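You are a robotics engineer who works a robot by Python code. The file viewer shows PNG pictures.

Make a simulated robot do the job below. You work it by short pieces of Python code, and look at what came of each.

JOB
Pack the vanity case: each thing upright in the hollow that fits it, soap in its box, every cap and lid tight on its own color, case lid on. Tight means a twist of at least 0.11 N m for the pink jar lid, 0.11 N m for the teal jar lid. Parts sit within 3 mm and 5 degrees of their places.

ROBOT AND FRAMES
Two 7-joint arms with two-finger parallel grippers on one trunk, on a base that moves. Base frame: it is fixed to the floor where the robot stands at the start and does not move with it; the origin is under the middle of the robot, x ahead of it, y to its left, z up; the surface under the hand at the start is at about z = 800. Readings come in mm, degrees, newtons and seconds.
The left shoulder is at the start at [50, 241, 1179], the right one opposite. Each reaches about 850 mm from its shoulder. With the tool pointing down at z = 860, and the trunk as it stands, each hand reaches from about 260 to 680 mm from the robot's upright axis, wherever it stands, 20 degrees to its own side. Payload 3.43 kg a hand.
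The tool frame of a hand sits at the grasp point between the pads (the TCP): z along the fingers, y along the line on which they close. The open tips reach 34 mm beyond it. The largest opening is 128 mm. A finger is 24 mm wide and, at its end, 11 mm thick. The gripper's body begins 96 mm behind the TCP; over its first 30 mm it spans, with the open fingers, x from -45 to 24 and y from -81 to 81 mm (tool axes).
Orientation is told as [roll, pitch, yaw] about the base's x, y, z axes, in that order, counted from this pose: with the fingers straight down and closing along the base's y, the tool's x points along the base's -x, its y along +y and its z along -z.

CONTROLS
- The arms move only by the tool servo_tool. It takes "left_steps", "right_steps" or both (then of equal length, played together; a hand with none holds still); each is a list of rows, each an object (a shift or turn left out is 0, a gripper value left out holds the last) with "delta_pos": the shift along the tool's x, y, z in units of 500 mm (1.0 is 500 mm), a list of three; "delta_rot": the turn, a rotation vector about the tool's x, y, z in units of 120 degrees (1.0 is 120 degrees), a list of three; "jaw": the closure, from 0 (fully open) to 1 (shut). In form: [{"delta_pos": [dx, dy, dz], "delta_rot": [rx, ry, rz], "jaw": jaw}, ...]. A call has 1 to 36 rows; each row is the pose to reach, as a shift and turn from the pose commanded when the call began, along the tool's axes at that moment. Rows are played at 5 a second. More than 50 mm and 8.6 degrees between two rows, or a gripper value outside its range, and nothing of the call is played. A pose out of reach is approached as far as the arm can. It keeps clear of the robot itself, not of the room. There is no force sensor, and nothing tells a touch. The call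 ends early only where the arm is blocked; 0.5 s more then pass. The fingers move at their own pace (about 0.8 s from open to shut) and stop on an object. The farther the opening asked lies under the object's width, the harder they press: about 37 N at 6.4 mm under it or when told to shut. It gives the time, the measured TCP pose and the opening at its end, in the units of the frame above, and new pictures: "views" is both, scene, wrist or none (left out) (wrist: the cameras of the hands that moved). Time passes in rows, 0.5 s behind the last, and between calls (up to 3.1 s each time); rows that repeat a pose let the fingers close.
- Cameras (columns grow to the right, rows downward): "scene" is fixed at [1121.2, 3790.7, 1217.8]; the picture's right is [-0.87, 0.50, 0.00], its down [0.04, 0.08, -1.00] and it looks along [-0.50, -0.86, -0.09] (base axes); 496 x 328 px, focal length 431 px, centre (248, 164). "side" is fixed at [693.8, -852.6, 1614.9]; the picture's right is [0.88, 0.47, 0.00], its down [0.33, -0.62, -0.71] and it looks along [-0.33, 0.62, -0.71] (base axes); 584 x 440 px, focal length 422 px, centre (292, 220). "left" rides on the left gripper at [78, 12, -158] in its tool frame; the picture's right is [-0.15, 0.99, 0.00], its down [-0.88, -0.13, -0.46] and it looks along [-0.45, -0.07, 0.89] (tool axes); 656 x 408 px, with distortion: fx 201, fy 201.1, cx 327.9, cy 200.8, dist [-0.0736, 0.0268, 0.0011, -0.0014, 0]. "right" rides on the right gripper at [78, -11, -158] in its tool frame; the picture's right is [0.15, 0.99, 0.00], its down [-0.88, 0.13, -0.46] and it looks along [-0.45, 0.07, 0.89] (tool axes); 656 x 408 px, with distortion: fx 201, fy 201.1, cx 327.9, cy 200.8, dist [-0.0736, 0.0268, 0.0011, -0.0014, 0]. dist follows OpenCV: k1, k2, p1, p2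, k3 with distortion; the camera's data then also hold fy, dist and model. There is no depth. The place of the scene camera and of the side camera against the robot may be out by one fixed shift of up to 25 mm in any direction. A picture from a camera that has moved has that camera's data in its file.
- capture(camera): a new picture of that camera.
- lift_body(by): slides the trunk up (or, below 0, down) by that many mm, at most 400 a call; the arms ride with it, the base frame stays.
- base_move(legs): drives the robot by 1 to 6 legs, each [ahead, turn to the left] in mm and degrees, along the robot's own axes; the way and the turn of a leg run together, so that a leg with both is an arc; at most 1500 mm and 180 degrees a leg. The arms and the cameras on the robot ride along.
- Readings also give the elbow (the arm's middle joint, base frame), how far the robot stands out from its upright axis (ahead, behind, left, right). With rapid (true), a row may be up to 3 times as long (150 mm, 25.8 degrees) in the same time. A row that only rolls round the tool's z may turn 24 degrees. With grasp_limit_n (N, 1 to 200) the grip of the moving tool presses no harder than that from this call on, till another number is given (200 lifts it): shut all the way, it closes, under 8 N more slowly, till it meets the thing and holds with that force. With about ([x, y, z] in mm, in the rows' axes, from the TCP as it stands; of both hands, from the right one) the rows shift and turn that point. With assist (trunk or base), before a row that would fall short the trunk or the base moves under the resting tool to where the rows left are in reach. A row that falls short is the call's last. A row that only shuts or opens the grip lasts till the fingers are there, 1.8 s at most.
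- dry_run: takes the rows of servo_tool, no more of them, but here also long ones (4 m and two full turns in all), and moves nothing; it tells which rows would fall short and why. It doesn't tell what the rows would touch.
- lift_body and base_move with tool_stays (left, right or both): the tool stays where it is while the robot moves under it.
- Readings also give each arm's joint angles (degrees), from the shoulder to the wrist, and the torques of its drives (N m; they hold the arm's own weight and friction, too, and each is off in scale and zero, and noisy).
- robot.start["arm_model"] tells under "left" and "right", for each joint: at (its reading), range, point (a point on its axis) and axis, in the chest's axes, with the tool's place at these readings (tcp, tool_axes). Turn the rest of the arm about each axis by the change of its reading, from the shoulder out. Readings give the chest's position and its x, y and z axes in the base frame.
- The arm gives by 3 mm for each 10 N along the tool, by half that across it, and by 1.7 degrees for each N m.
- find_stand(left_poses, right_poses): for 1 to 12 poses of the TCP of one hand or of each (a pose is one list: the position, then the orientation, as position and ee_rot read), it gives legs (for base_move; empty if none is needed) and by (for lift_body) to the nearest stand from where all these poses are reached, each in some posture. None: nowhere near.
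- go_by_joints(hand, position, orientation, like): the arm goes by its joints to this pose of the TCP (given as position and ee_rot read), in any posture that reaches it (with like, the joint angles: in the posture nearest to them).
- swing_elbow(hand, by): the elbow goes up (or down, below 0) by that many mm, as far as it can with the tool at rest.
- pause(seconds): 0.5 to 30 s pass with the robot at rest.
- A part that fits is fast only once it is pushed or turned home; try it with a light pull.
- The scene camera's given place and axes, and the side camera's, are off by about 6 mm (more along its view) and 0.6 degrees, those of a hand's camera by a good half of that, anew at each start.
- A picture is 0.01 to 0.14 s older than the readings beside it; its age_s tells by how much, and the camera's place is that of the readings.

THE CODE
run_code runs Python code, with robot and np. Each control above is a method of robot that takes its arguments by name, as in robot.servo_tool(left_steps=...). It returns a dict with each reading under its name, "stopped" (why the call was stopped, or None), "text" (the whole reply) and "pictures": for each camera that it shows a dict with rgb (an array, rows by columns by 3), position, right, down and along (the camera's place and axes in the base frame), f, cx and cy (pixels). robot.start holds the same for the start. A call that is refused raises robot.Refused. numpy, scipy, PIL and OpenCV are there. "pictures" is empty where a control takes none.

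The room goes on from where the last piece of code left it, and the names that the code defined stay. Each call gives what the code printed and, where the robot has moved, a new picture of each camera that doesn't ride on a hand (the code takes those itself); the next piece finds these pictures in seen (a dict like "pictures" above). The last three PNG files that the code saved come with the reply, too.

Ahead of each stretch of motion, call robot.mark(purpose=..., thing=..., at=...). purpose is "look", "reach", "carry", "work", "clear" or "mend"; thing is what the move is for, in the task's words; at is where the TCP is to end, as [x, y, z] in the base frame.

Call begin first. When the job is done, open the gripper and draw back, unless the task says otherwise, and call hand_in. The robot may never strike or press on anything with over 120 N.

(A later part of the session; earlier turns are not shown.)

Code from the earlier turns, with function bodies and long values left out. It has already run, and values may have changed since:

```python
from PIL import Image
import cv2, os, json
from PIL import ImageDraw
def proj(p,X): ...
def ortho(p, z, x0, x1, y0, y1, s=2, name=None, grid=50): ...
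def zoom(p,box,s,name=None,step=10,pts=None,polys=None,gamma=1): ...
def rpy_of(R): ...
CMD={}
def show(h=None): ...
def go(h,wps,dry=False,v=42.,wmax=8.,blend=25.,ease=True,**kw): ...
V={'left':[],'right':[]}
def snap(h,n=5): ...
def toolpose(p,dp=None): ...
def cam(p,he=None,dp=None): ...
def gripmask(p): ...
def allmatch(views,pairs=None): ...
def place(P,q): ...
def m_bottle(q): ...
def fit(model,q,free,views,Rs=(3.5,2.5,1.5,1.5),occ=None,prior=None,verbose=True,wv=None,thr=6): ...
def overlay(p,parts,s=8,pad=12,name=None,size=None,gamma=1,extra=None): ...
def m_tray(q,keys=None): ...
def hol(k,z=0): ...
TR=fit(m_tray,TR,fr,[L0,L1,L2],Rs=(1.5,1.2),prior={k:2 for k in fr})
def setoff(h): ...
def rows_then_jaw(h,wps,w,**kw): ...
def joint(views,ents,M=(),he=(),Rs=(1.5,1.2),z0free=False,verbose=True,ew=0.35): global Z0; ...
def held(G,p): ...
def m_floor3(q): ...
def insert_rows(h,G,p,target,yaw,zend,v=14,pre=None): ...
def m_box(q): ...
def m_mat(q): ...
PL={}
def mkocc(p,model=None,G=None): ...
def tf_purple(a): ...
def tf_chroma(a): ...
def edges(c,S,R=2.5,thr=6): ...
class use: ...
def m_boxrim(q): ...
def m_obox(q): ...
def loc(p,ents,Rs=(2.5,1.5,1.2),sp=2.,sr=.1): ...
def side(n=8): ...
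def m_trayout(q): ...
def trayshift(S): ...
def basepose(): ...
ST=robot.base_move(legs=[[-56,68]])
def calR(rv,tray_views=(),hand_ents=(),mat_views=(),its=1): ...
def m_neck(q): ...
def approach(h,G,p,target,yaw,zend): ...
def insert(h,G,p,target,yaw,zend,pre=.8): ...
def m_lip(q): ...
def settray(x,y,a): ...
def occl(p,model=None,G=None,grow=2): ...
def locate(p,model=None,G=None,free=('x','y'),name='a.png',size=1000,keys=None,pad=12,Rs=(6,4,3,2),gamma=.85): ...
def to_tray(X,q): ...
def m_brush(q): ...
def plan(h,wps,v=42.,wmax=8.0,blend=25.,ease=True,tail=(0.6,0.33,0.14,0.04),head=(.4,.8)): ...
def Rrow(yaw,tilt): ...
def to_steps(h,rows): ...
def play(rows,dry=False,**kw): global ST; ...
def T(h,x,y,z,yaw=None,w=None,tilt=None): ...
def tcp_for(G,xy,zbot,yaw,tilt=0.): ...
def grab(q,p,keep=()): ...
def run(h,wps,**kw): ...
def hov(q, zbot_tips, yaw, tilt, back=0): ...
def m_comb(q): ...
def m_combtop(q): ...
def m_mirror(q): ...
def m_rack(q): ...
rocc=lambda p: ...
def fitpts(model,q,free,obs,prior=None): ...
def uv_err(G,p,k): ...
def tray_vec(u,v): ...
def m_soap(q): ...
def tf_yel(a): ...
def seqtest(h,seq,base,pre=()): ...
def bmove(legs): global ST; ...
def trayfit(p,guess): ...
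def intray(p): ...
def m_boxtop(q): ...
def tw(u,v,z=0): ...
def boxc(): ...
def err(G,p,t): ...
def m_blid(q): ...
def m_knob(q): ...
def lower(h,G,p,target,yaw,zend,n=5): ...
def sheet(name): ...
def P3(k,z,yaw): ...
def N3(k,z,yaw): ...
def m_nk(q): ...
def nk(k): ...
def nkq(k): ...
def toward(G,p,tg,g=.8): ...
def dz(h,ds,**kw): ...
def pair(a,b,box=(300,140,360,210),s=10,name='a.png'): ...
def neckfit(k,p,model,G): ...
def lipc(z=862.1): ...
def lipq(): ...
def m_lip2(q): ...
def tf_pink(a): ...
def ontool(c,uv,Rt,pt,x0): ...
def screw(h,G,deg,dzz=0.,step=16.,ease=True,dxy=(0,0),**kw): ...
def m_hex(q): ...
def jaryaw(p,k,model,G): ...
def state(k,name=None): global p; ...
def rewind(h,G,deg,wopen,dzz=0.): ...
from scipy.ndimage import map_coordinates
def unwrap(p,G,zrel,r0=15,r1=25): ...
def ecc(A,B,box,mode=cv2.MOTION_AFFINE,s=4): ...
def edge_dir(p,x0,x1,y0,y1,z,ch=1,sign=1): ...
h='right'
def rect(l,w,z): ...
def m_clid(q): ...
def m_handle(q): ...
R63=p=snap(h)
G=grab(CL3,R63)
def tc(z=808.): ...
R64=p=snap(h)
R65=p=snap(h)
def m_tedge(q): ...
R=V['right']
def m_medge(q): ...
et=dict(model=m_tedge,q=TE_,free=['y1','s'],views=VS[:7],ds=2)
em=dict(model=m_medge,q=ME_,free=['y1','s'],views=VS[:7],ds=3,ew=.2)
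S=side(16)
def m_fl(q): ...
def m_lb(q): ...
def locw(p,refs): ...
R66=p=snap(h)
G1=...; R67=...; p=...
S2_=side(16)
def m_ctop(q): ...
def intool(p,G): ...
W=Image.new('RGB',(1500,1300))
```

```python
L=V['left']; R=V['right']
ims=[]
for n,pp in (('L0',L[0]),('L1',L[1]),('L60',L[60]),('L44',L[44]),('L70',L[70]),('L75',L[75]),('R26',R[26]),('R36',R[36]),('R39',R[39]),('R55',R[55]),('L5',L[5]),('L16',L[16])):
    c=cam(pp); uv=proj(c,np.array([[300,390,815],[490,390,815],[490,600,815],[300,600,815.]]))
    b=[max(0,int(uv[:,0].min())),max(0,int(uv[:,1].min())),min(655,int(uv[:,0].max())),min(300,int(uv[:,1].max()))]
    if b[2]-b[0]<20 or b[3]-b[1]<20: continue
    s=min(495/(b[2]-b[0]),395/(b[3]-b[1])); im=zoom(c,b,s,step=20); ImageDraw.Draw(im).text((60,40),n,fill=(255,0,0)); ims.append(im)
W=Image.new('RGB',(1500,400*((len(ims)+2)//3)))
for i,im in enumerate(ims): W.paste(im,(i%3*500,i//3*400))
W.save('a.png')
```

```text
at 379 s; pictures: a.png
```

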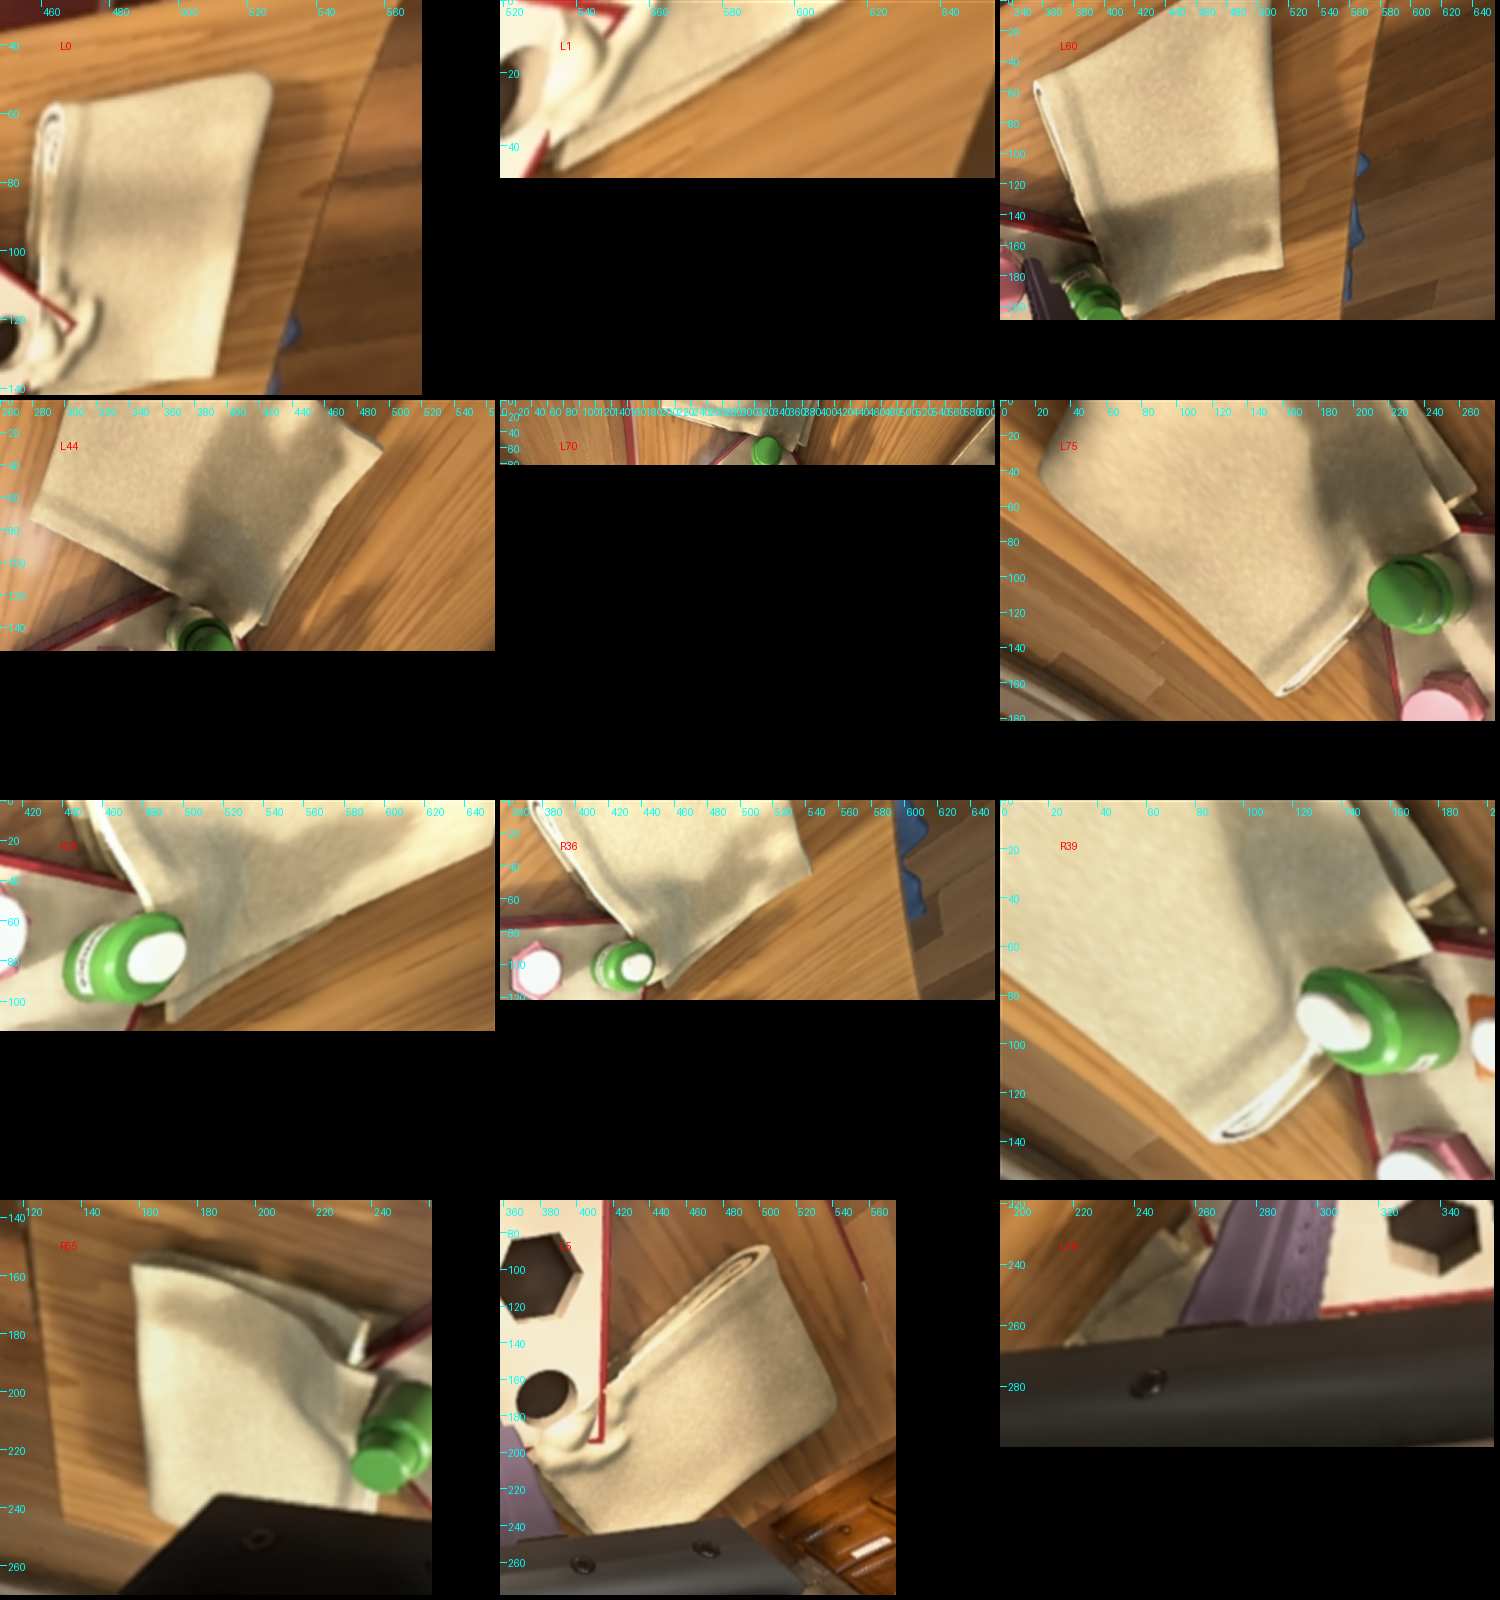

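```python
X=np.array([450,430,825.]); items=[]
for hh in ('left','right'):
    for i,pp in enumerate(V[hh]):
        c=cam(pp); d=X-c['position']
        if d@np.array(c['along'])<0.5*np.linalg.norm(d): continue
        uv=proj(c,X)
        if 20<uv[0]<636 and 12<uv[1]<232 and not gripmask(pp)[int(uv[1]),int(uv[0])]: items.append((pp['t'],hh[0].upper()+str(i),pp,uv,np.linalg.norm(d)))
items.sort(key=lambda a:a[0]); print([(round(a[0]),a[1]) for a in items])
sel=[a for a in items if a[0]<200][:16]+[a for a in items if a[0]>=200][::5][:8]
W=Image.new('RGB',(6*255,4*255))
for k,(t,n,pp,uv,d) in enumerate(sel[:24]):
    r=int(60*201/d)+4; im=zoom(cam(pp),(int(uv[0])-r,int(uv[1])-r,int(uv[0])+r,int(uv[1])+r),252/(2*r),step=0); ImageDraw.Draw(im).text((5,5),'%s t=%.0f'%(n,t),fill=(255,0,0)); W.paste(im,(k%6*255,k//6*255))
W.save('a.png')
```

```text
Traceback (most recent call last):
  File "code193", line 7, in <module>
    if 20<uv[0]<636 and 12<uv[1]<232 and not gripmask(pp)[int(uv[1]),int(uv[0])]: items.append((pp['t'],hh[0].upper()+str(i),pp,uv,np.linalg.norm(d)))
                                                                                                ~~^^^^^
KeyError: 't'
at 379 s; pictures: none, as the robot has not moved
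```

```python
items=[]
for hh in ('left','right'):
    for i,pp in enumerate(V[hh]):
        c=cam(pp); d=X-c['position']
        if d@np.array(c['along'])<0.5*np.linalg.norm(d): continue
        uv=proj(c,X)
        if 20<uv[0]<636 and 12<uv[1]<232 and not gripmask(pp)[int(uv[1]),int(uv[0])]: items.append((pp.get('t',0),hh[0].upper()+str(i),pp,uv,np.linalg.norm(d)))
items.sort(key=lambda a:a[0]); print([(round(a[0]),a[1]) for a in items])
sel=[a for a in items if a[0]<200][:16]+[a for a in items if a[0]>=200][::5][:8]
W=Image.new('RGB',(6*255,4*255))
for k,(t,n,pp,uv,d) in enumerate(sel[:24]):
    r=int(60*201/d)+4; im=zoom(cam(pp),(int(uv[0])-r,int(uv[1])-r,int(uv[0])+r,int(uv[1])+r),252/(2*r),step=0); ImageDraw.Draw(im).text((5,5),'%s t=%.0f'%(n,t),fill=(255,0,0)); W.paste(im,(k%6*255,k//6*255))
W.save('a.png')
```

```text
[(0, 'L0'), (18, 'L4'), (20, 'L5'), (90, 'R10'), (92, 'R11'), (138, 'R26'), (140, 'R27'), (152, 'R30'), (153, 'R31'), (155, 'R32'), (157, 'R33'), (158, 'R34'), (160, 'R35'), (163, 'R36'), (178, 'R39'), (178, 'R40'), (180, 'R41'), (181, 'R42'), (267, 'L44'), (268, 'L45'), (270, 'L46'), (271, 'L47'), (274, 'L48'), (280, 'L50'), (289, 'L56'), (290, 'L57'), (292, 'L58'), (293, 'L59'), (293, 'L60'), (294, 'L61'), (316, 'L70'), (317, 'L71'), (318, 'L72'), (324, 'L74'), (330, 'L75'), (335, 'L78'), (336, 'L79'), (337, 'L80'), (354, 'R55'), (355, 'R56'), (356, 'R57'), (357, 'R58'), (359, 'R59'), (360, 'R60'), (361, 'R61'), (374, 'R64'), (377, 'R65'), (378, 'R66'), (379, 'R67')]
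at 379 s; pictures: a.png
```

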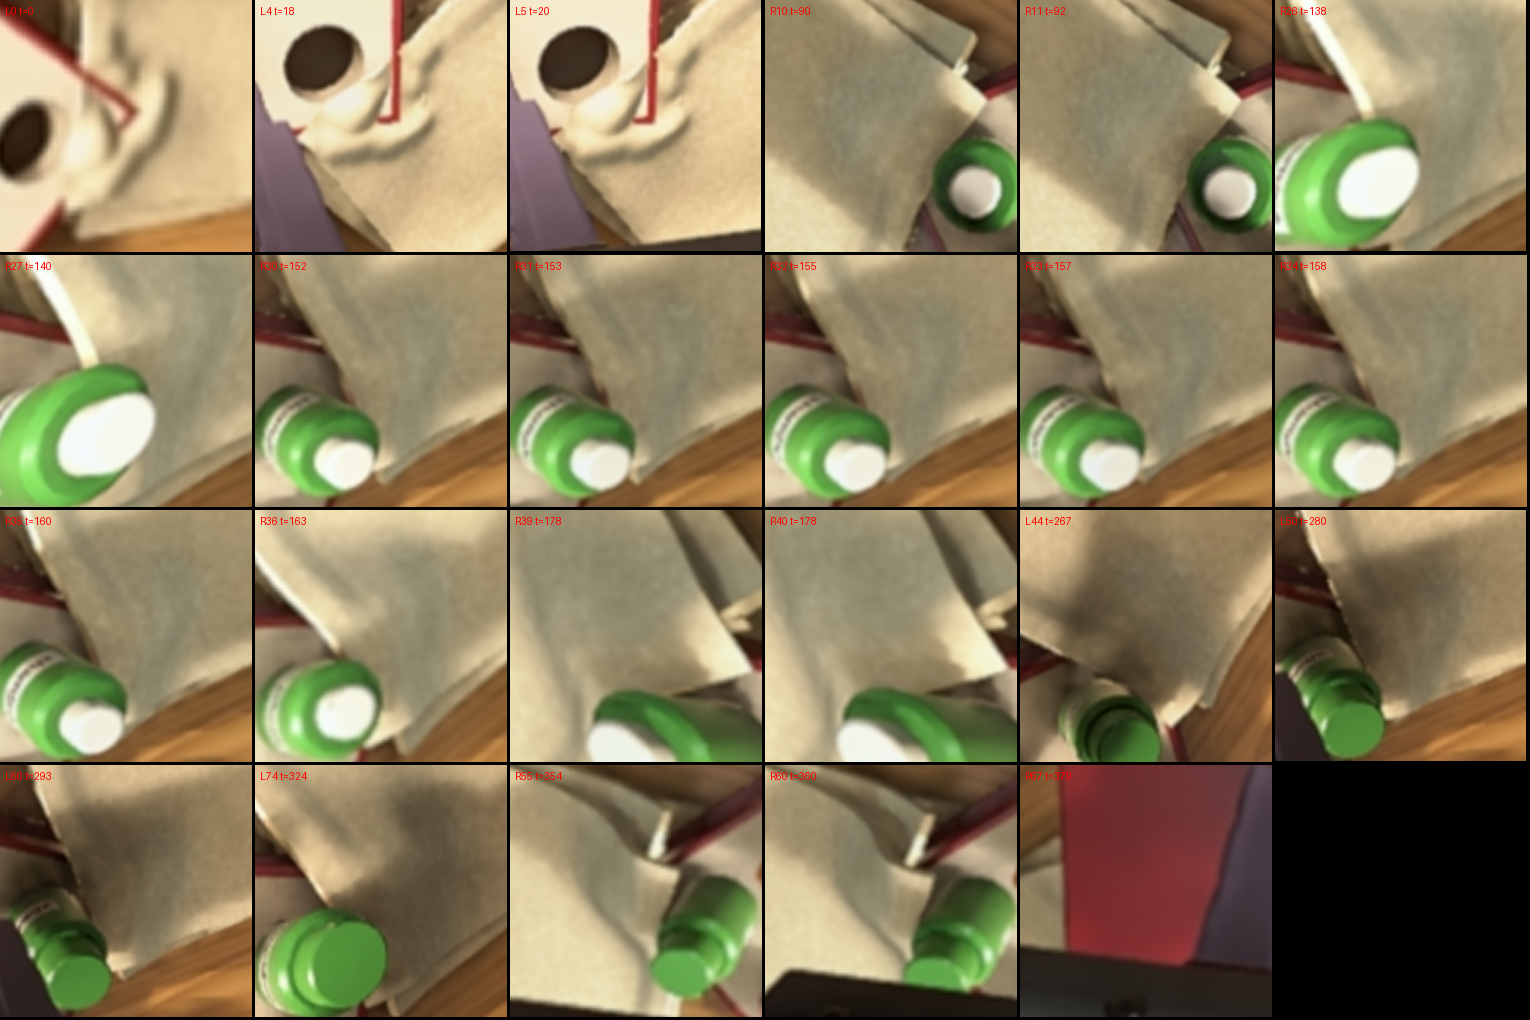

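```python
def prof(Sv,side_,s0,s1):
    # colour along z on the plane of the lid's outer wall, averaged along the wall
    zs=np.arange(795,850,.25); ss=np.linspace(s0,s1,60)
    P_=np.array([[tw(TR['cu']+138.65,TR['cv']+s,z) if side_=='u' else tw(TR['cu']+s,TR['cv']-91,z) for s in ss] for z in zs])
    uv=proj(Sv,P_); a=np.asarray(Sv['rgb'],float)
    return zs,np.stack([map_coordinates(a[...,k],[uv[...,1],uv[...,0]],order=3).mean(1) for k in range(3)],1)
import matplotlib; matplotlib.use('Agg'); import matplotlib.pyplot as plt
fig,ax=plt.subplots(2,3,figsize=(15,9))
for j,(sd_,rs) in enumerate((('u',((-80,-35),(-25,25),(25,70))),('v',((-120,-50),(-35,35),(50,125))))):
    for i,r_ in enumerate(rs):
        for Sv,ls in ((S,'-'),(S2_,'--')):
            zs,c_=prof(Sv,sd_,*r_); ax[j,i].plot(zs,c_[:,1],'g'+ls); ax[j,i].plot(zs,c_[:,0],'r'+ls)
        ax[j,i].set_title(sd_+str(r_)); ax[j,i].grid(); ax[j,i].set_xticks(range(795,850,5))
plt.tight_layout(); plt.savefig('a.png')
```

```text
Traceback (most recent call last):
  File "code195", line 7, in <module>
    import matplotlib; matplotlib.use('Agg'); import matplotlib.pyplot as plt
    ^^^^^^^^^^^^^^^^^
ModuleNotFoundError: No module named 'matplotlib'
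at 379 s; pictures: none, as the robot has not moved
```

```python
def strip(Sv,side_):
    zs=np.arange(850,795,-.2); ss=np.arange(-150,150,.4) if side_=='v' else np.arange(-100,100,.4)
    Z,S_=np.meshgrid(zs,ss,indexing='ij')
    U,Vv=(np.full_like(S_,138.65),S_) if side_=='u' else (S_,np.full_like(S_,-91.))
    a_=np.radians(TR['a']); U=U+TR['cu']; Vv=Vv+TR['cv']
    P_=np.stack([TR['x']+U*np.cos(a_)-Vv*np.sin(a_),TR['y']+U*np.sin(a_)+Vv*np.cos(a_),Z],-1)
    uv=proj(Sv,P_).astype(np.float32); im=cv2.remap(np.asarray(Sv['rgb'],np.float32),uv[...,0],uv[...,1],cv2.INTER_CUBIC)
    im=cv2.blur(im,(41,1)); I=Image.fromarray(np.clip(im,0,255).astype(np.uint8)); d=ImageDraw.Draw(I)
    for z in range(800,850,5): y=(850-z)/.2; d.line([0,y,12,y],fill=(0,255,255)); d.line([I.width-12,y,I.width,y],fill=(0,255,255)); d.text((14,y-5),str(z),fill=(0,255,255))
    return I
W=Image.new('RGB',(1260,560))
for i,Sv in enumerate((S,S2_)): W.paste(strip(Sv,'v'),(0,280*i)); W.paste(strip(Sv,'u'),(758,280*i))
W.save('a.png')
for sd_,rs in (('u',((-80,-35),(-25,25),(25,70))),('v',((-120,-50),(-35,35),(50,125)))):
    for r_ in rs:
        o=[]
        for Sv in (S,S2_):
            zs,c_=prof(Sv,sd_,*r_); yel=c_[:,1]-c_[:,2]; m=(zs>818); o.append(zs[m][np.argmax(yel[m])])
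        zs,c_=prof(S,sd_,*r_); m=zs>818
        print(sd_,r_,'gold z',o,'white z',zs[m][np.argmax(c_[m,2])])
```

```text
u (-80, -35) gold z [np.float64(838.25), np.float64(831.0)] white z 832.5
u (-25, 25) gold z [np.float64(839.25), np.float64(831.75)] white z 833.5
u (25, 70) gold z [np.float64(839.5), np.float64(832.25)] white z 833.5
v (-120, -50) gold z [np.float64(835.25), np.float64(832.0)] white z 849.75
v (-35, 35) gold z [np.float64(835.75), np.float64(830.75)] white z 824.0
v (50, 125) gold z [np.float64(836.25), np.float64(829.5)] white z 849.75
at 379 s; pictures: a.png
```

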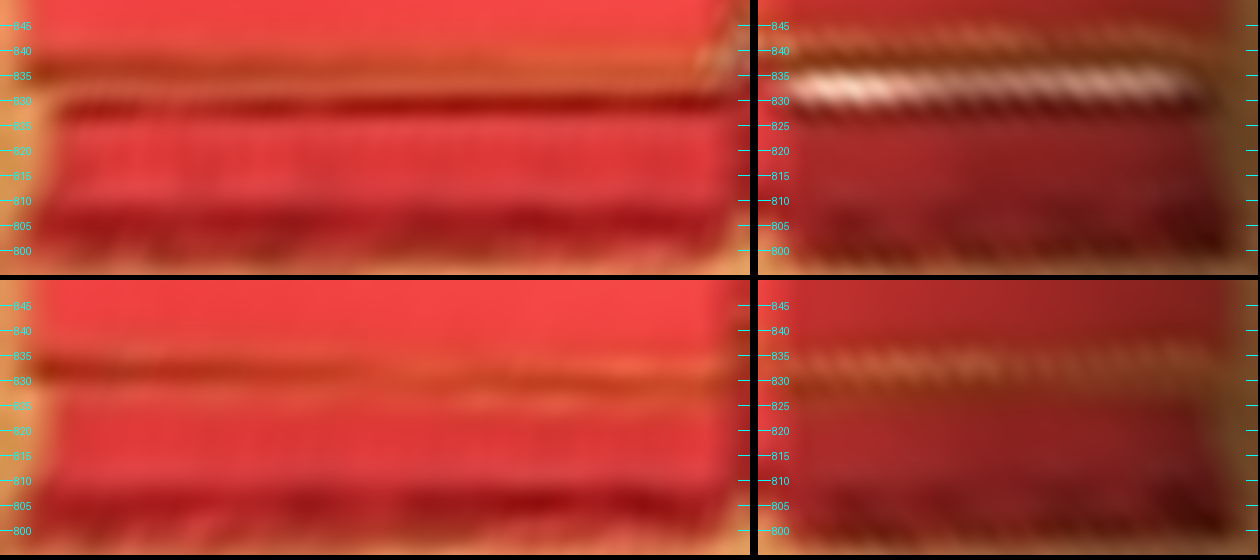

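```python
ims=[]
for n,pp in (('L60',L[60]),('L75',L[75]),('L44',L[44]),('R36',R[36]),('R55',R[55]),('L70',L[70])):
    im=ortho(cam(pp),826,280,560,340,600,s=1.9,grid=20); ImageDraw.Draw(im).text((200,20),n,fill=(255,0,0)); ims.append(im)
W=Image.new('RGB',(1500,1070))
for i,im in enumerate(ims): W.paste(im,(i%3*500,i//3*535))
W.save('a.png')
q0=fit(m_tray,dict(TR,x=493,y=290,a=-37),['x','y','a'],[L[4],L[5]],Rs=(6,4,2,1.5),prior=dict(x=10,y=10,a=3))
```

```text
{'x': 487.69, 'y': 289.71, 'a': -36.74} n [787, 897] rms 0.7
at 379 s; pictures: a.png
```

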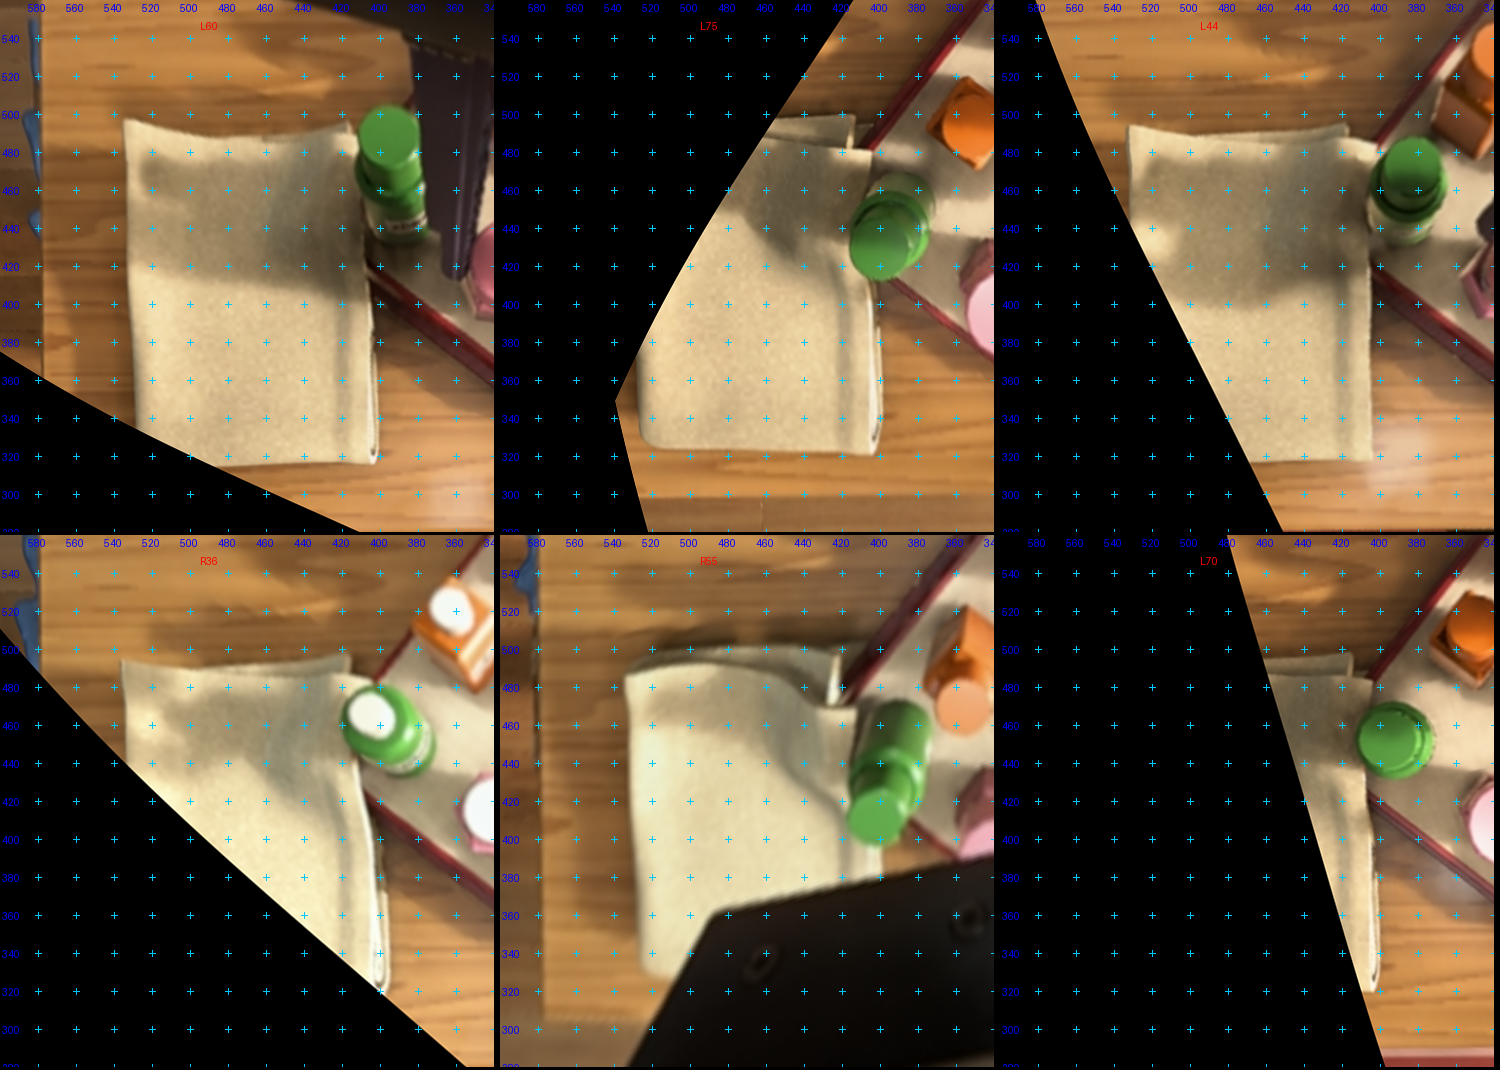

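```python
robot.mark(purpose='mend',thing='case lid',at=[500,-3,924])
c=CMD[h]; x,y,z=c['p']; yw=c['yaw']
ok=run(h,[(x,y,1024,yw),(501,-3,1024,-181),(501,-3,934,-180.2)],blend=[22,40],v=32)
R68=p=snap(h); setoff(h); print(held(G,p))
G1=dict(G); joint([],[dict(model=m_clid,q=G1,free=['x','y','a'],views=[p],hand=True,ew=1)],Rs=(2,1.5,1.2))
zoom(cam(p),(0,0,656,408),2,name='a.png',step=50)
```

```text
18 rows: every row is in reach
right pos [499.3, -3.9, 931.8] rot [0.2, 0.2, 179.8] w 17.5 | cmd [501.  -3. 934.] -180.2 
   q [76.6, 83.4, -76.9, 121.3, -91.8, 90.8, 86.0] tau [7.95, 2.28, 6.98, -0.13, 0.07, 0.13, 0.0]
t 383.2 stopped None base [-21.7, -11.1, 48.1] chest [-18.1, -11.2, 1174.0]
est [499.19  -3.32 932.47] [  0.19   0.22 179.79] off [-1.81 -0.32 -1.53 -0.01]
[498.22496058  -3.452339   808.55420335]
{'x': (2.1, 0.03), 'y': (-1.37, 0.05), 'a': (-180.32, 0.02)} [299]
at 383 s; pictures: scene, side, a.png
```

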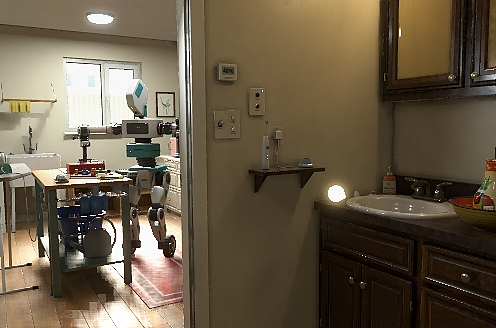

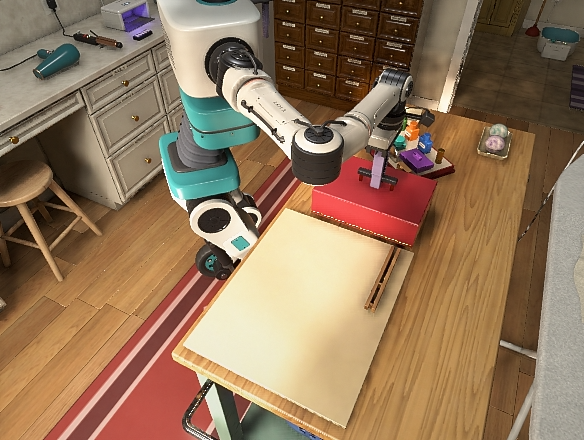

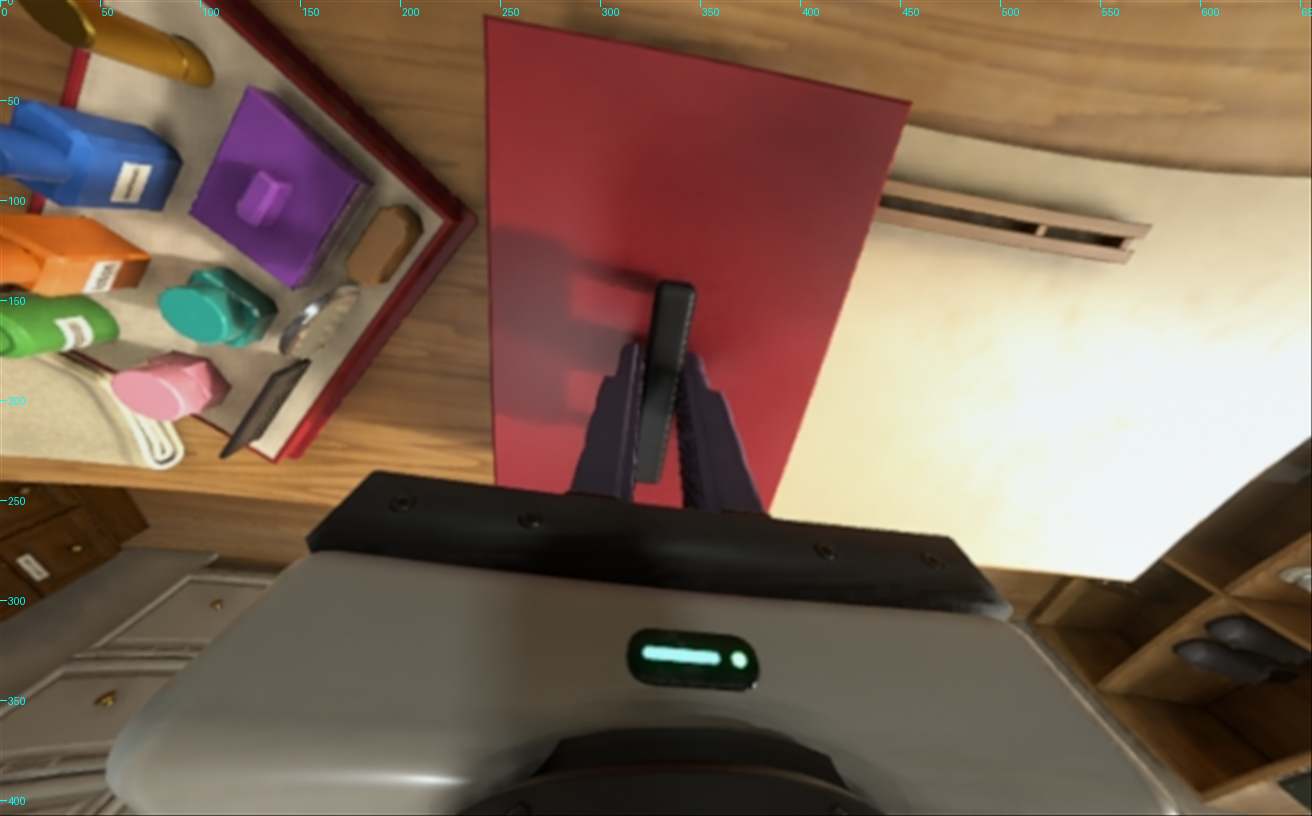

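```python
c=CMD[h]; x,y,z=c['p']; yw=c['yaw']
play({h:np.array([[x,y,z-3,yw,0],[x,y,z-7,yw,0],[x,y,z-9.3,yw,0],[x,y,z-9.8,yw,0],[x,y,z-9.8,yw,42]])}); show(h)
o=hol('orange'); ya=TR['a']-90
robot.mark(purpose='mend',thing='vanity case',at=[o[0],o[1],870])
ok=run(h,[(x,y,990,yw,42),(o[0]+1,o[1]-60,975,ya-6,42),(o[0]+1,o[1],932,ya,42)],blend=[25,45])
R69=p=snap(h); locate(p,None,None,name=None)
overlay(p,m_tray(TR,['orange']),size=1200,pad=20,name='a.png',extra=m_bottle(PL['orange'][1]))
```

```text
right pos [500.1, -4.3, 922.7] rot [0.1, 0.2, 179.8] w 41.4 | cmd [501.   -3.  924.2] -180.2 
   q [75.5, 83.5, -77.5, 121.3, -92.7, 89.4, 85.9] tau [7.21, 1.58, 6.13, -0.1, 0.1, 0.0, 0.06]
t 384.5 stopped None base [-21.7, -11.1, 48.1] chest [-18.3, -11.4, 1174.0]
14 rows: every row is in reach
right pos [503.3, 353.6, 929.7] rot [-0.2, -0.1, -128.6] w 41.4 | cmd [503.2 353.3 932. ] -128.5 
   q [85.9, 11.8, -81.7, 44.2, -98.0, 92.3, 28.5] tau [17.53, -0.07, 4.38, 0.98, -0.03, -0.06, 0.1]
t 387.6 stopped None base [-21.7, -11.1, 48.1] chest [-20.9, -11.9, 1175.4]
tray 497.52 287.06 -37.92
loc dp [-0.06 -0.04 -0.35  0.    0.   -0.  ] sd [0.28 0.23 0.45] n 143 mad 0.08
est [502.94 354.42 929.08] [  -0.14   -0.13 -128.6 ] off [-0.27  1.12 -2.92 -0.12]
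at 388 s; pictures: scene, side, a.png
```

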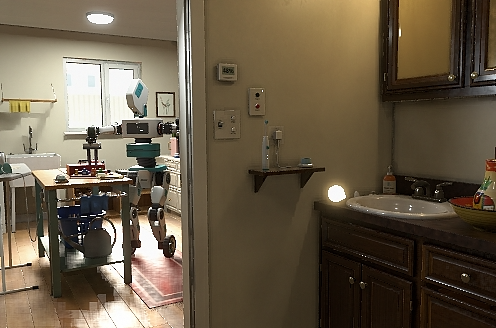

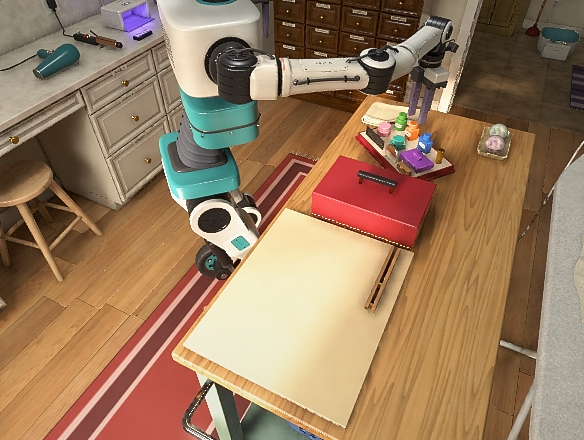

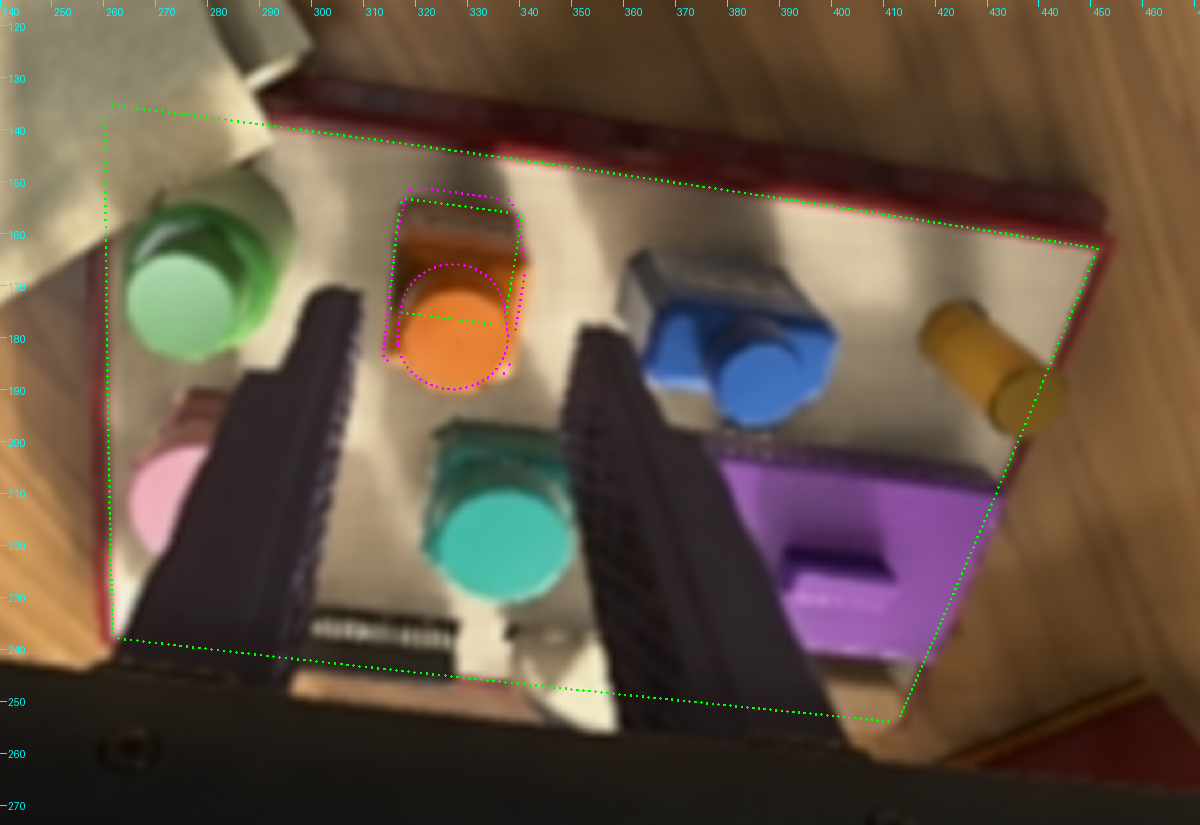

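```python
o=hol('orange'); ya=TR['a']-90
rows=rows_then_jaw(h,[T(h,o[0],o[1],871,ya,40)],0,v=18)
play({h:rows},grasp_limit_n=200); show(h)
R70=p=snap(h); locate(p,None,None,name=None)
def opos(x,y,a): return place(np.array([[TR['orange_u'],TR['orange_v'],0]]),dict(x=x,y=y,a=a,z=0))[0][:2]
c=CMD[h]; o0=opos(TR['x'],TR['y'],TR['a'])
def wp(x,y,a,extra=0): d=opos(x,y,a)-o0; return (c['p'][0]+d[0],c['p'][1]+d[1],c['p'][2]+1.2,c['yaw']+a-TR['a']+extra)
wps=[wp(500,273,-34.5,1.5),wp(503,257,-20,2)]; print(wps)
go(h,wps,dry=True,v=7,wmax=2.6,blend=8)
overlay(p,m_tray(TR,['orange']),size=900,pad=20,name='a.png')
```

```text
right pos [499.3, 352.8, 872.3] rot [-0.1, 0.4, -127.9] w 29.7 | cmd [500.3 353.  873.9] -127.8 
   q [80.8, 11.7, -83.3, 44.1, -99.7, 86.6, 28.0] tau [17.36, -0.48, 4.45, 1.18, 0.11, 0.04, 0.05]
t 390.0 stopped None base [-21.7, -11.1, 48.1] chest [-20.8, -11.9, 1175.4]
tray 497.04 285.92 -37.99
loc dp [ 0.01  0.08  0.31 -0.    0.    0.01] sd [0.22 0.17 0.32] n 171 mad 0.07
est [499.27 353.46 872.74] [-7.0000e-02  3.2000e-01 -1.2783e+02] off [-1.06  0.49 -1.19 -0.04]
[(np.float64(499.2149744865594), np.float64(340.0926274997952), np.float64(875.1249623645181), np.float64(-122.81066406059986)), (np.float64(485.4685724991195), np.float64(321.5930210647642), np.float64(875.1249623645181), np.float64(-107.81066406059986))]
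12 rows: every row is in reach
at 390 s; pictures: scene, side, a.png
```

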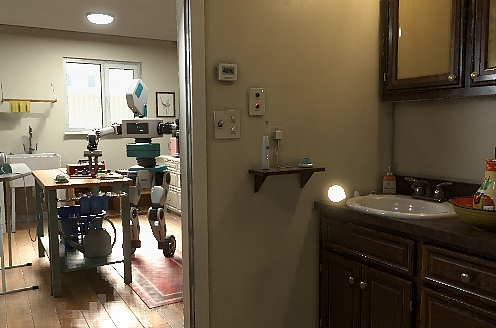

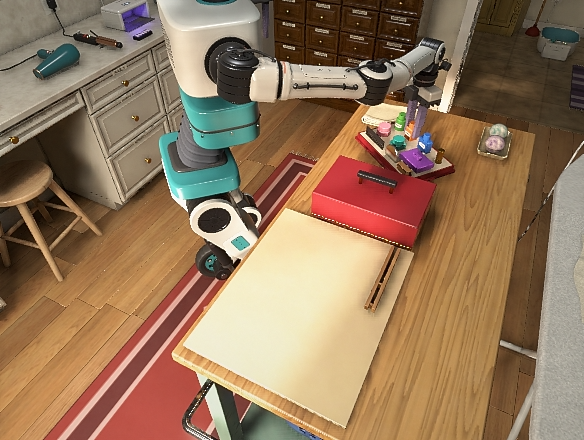

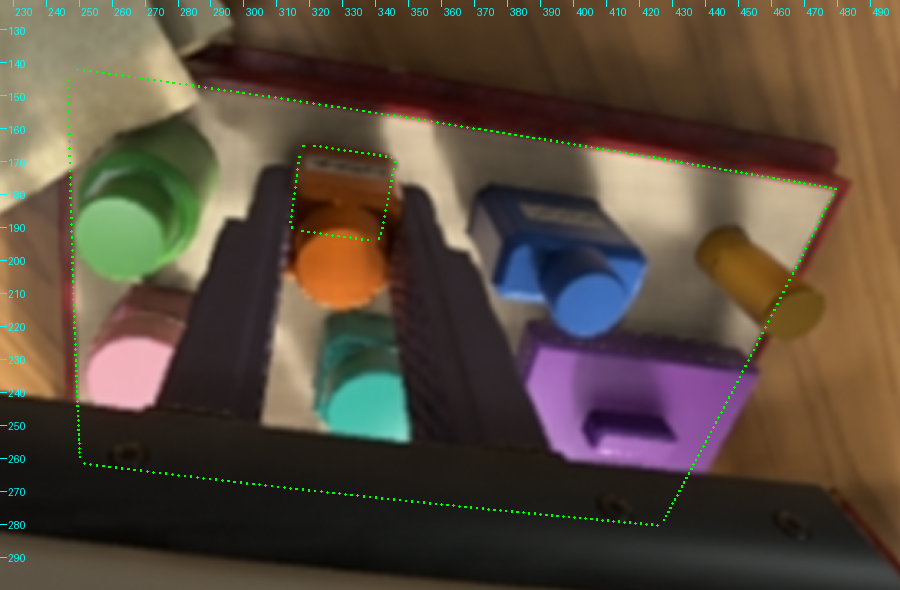

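```python
robot.mark(purpose='mend',thing='vanity case',at=[485,322,873])
go(h,wps,v=7,wmax=2.6,blend=8); show(h)
R71=p=snap(h); settray(503,257,-20.5)
locate(p,None,None,name=None,Rs=(9,6,4,3,2))
overlay(p,m_tray(TR,['orange']),size=1300,pad=70,name='a.png')
```

```text
right pos [483.1, 322.1, 872.6] rot [-0.3, -0.1, -109.8] w 30.2 | cmd [485.5 321.6 875.1] -107.8 
   q [79.9, 20.4, -84.1, 61.0, -99.1, 87.5, 18.1] tau [18.17, 0.77, 5.29, 0.84, -1.08, 0.23, -0.95]
t 392.7 stopped None base [-21.7, -11.1, 48.1] chest [-21.0, -11.8, 1175.4]
tray 494.75 255.61 -24.98
loc dp [ 0.02  0.01  0.04 -0.   -0.   -0.  ] sd [0.22 0.13 0.31] n 175 mad 0.06
est [482.56 321.6  873.24] [  -0.32   -0.12 -109.71] off [-2.91  0.01 -1.88 -1.9 ]
at 393 s; pictures: scene, side, a.png
```

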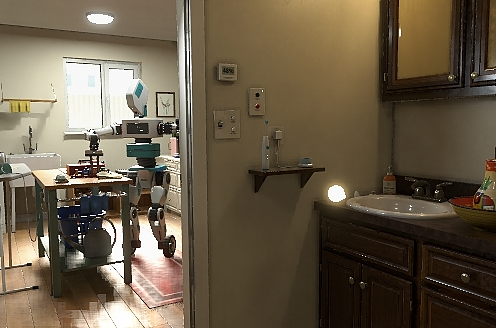

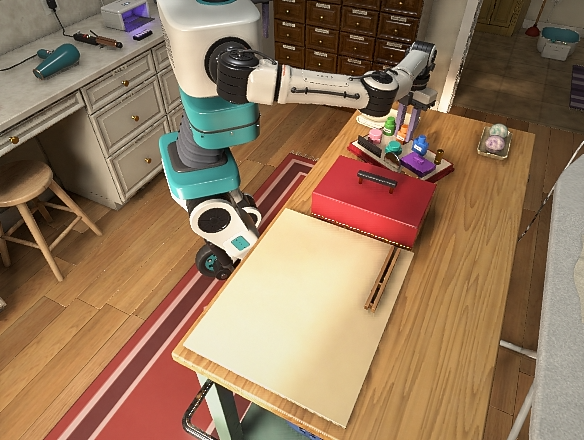

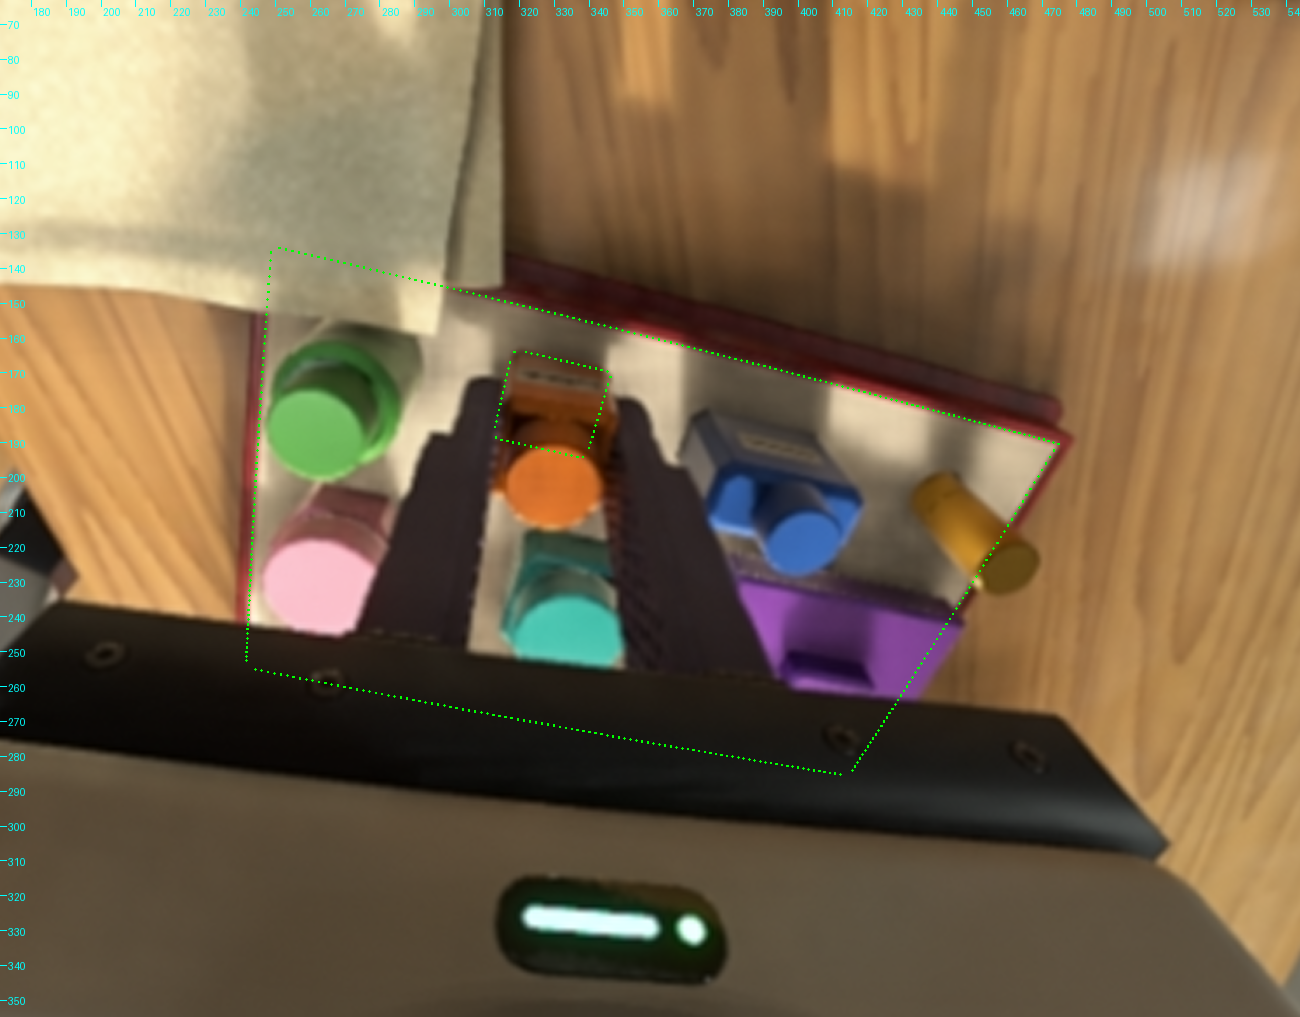

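```python
c=CMD[h]; x,y,z=c['p']; yw=c['yaw']; o=hol('orange'); print(o)
ya=TR['a']-90; tx,ty=o[0]+1.2,o[1]-.3
play({h:np.array([[(x+tx)/2,(y+ty)/2,z-.3,(yw+ya)/2,0],[tx,ty,z-1,ya,0],[tx,ty,z-1.6,ya,0],[tx,ty,z-1.6,ya,40]])}); show(h)
R72=p=snap(h); locate(p,None,None,name=None)
W=Image.new('RGB',(1500,760))
for i,(n,pp) in enumerate((('R70',R70),('R72',R72))):
    im=ortho(cam(pp),826,280,560,320,580,s=2.7,grid=20); ImageDraw.Draw(im).text((200,20),n,fill=(255,0,0)); W.paste(im,(i*740,0))
W.save('a.png')
S3_=side(12); zoom(S3_,(340,85,470,195),9,name='b.png')
overlay(p,m_tray(TR,['orange']),size=1000,pad=30,name='c.png')
```

```text
[482.21709629 321.51834762 824.8       ]
right pos [482.6, 320.5, 871.5] rot [0.1, 0.0, -114.8] w 40.4 | cmd [483.4 321.2 873.5] -115.0 
   q [79.7, 20.5, -84.0, 61.5, -99.6, 87.5, 23.5] tau [16.99, 0.01, 5.73, 0.98, 0.04, 0.06, 0.01]
t 395.0 stopped None base [-21.7, -11.1, 48.1] chest [-20.9, -11.9, 1175.4]
tray 494.95 254.15 -24.98
loc dp [ 0.03 -0.02 -0.02  0.   -0.   -0.  ] sd [0.23 0.15 0.31] n 167 mad 0.08
est [482.09 320.11 872.15] [ 7.0000e-02 -2.0000e-02 -1.1483e+02] off [-1.33 -1.11 -1.37  0.15]
at 395 s; pictures: scene, side, a.png, b.png, c.png
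```

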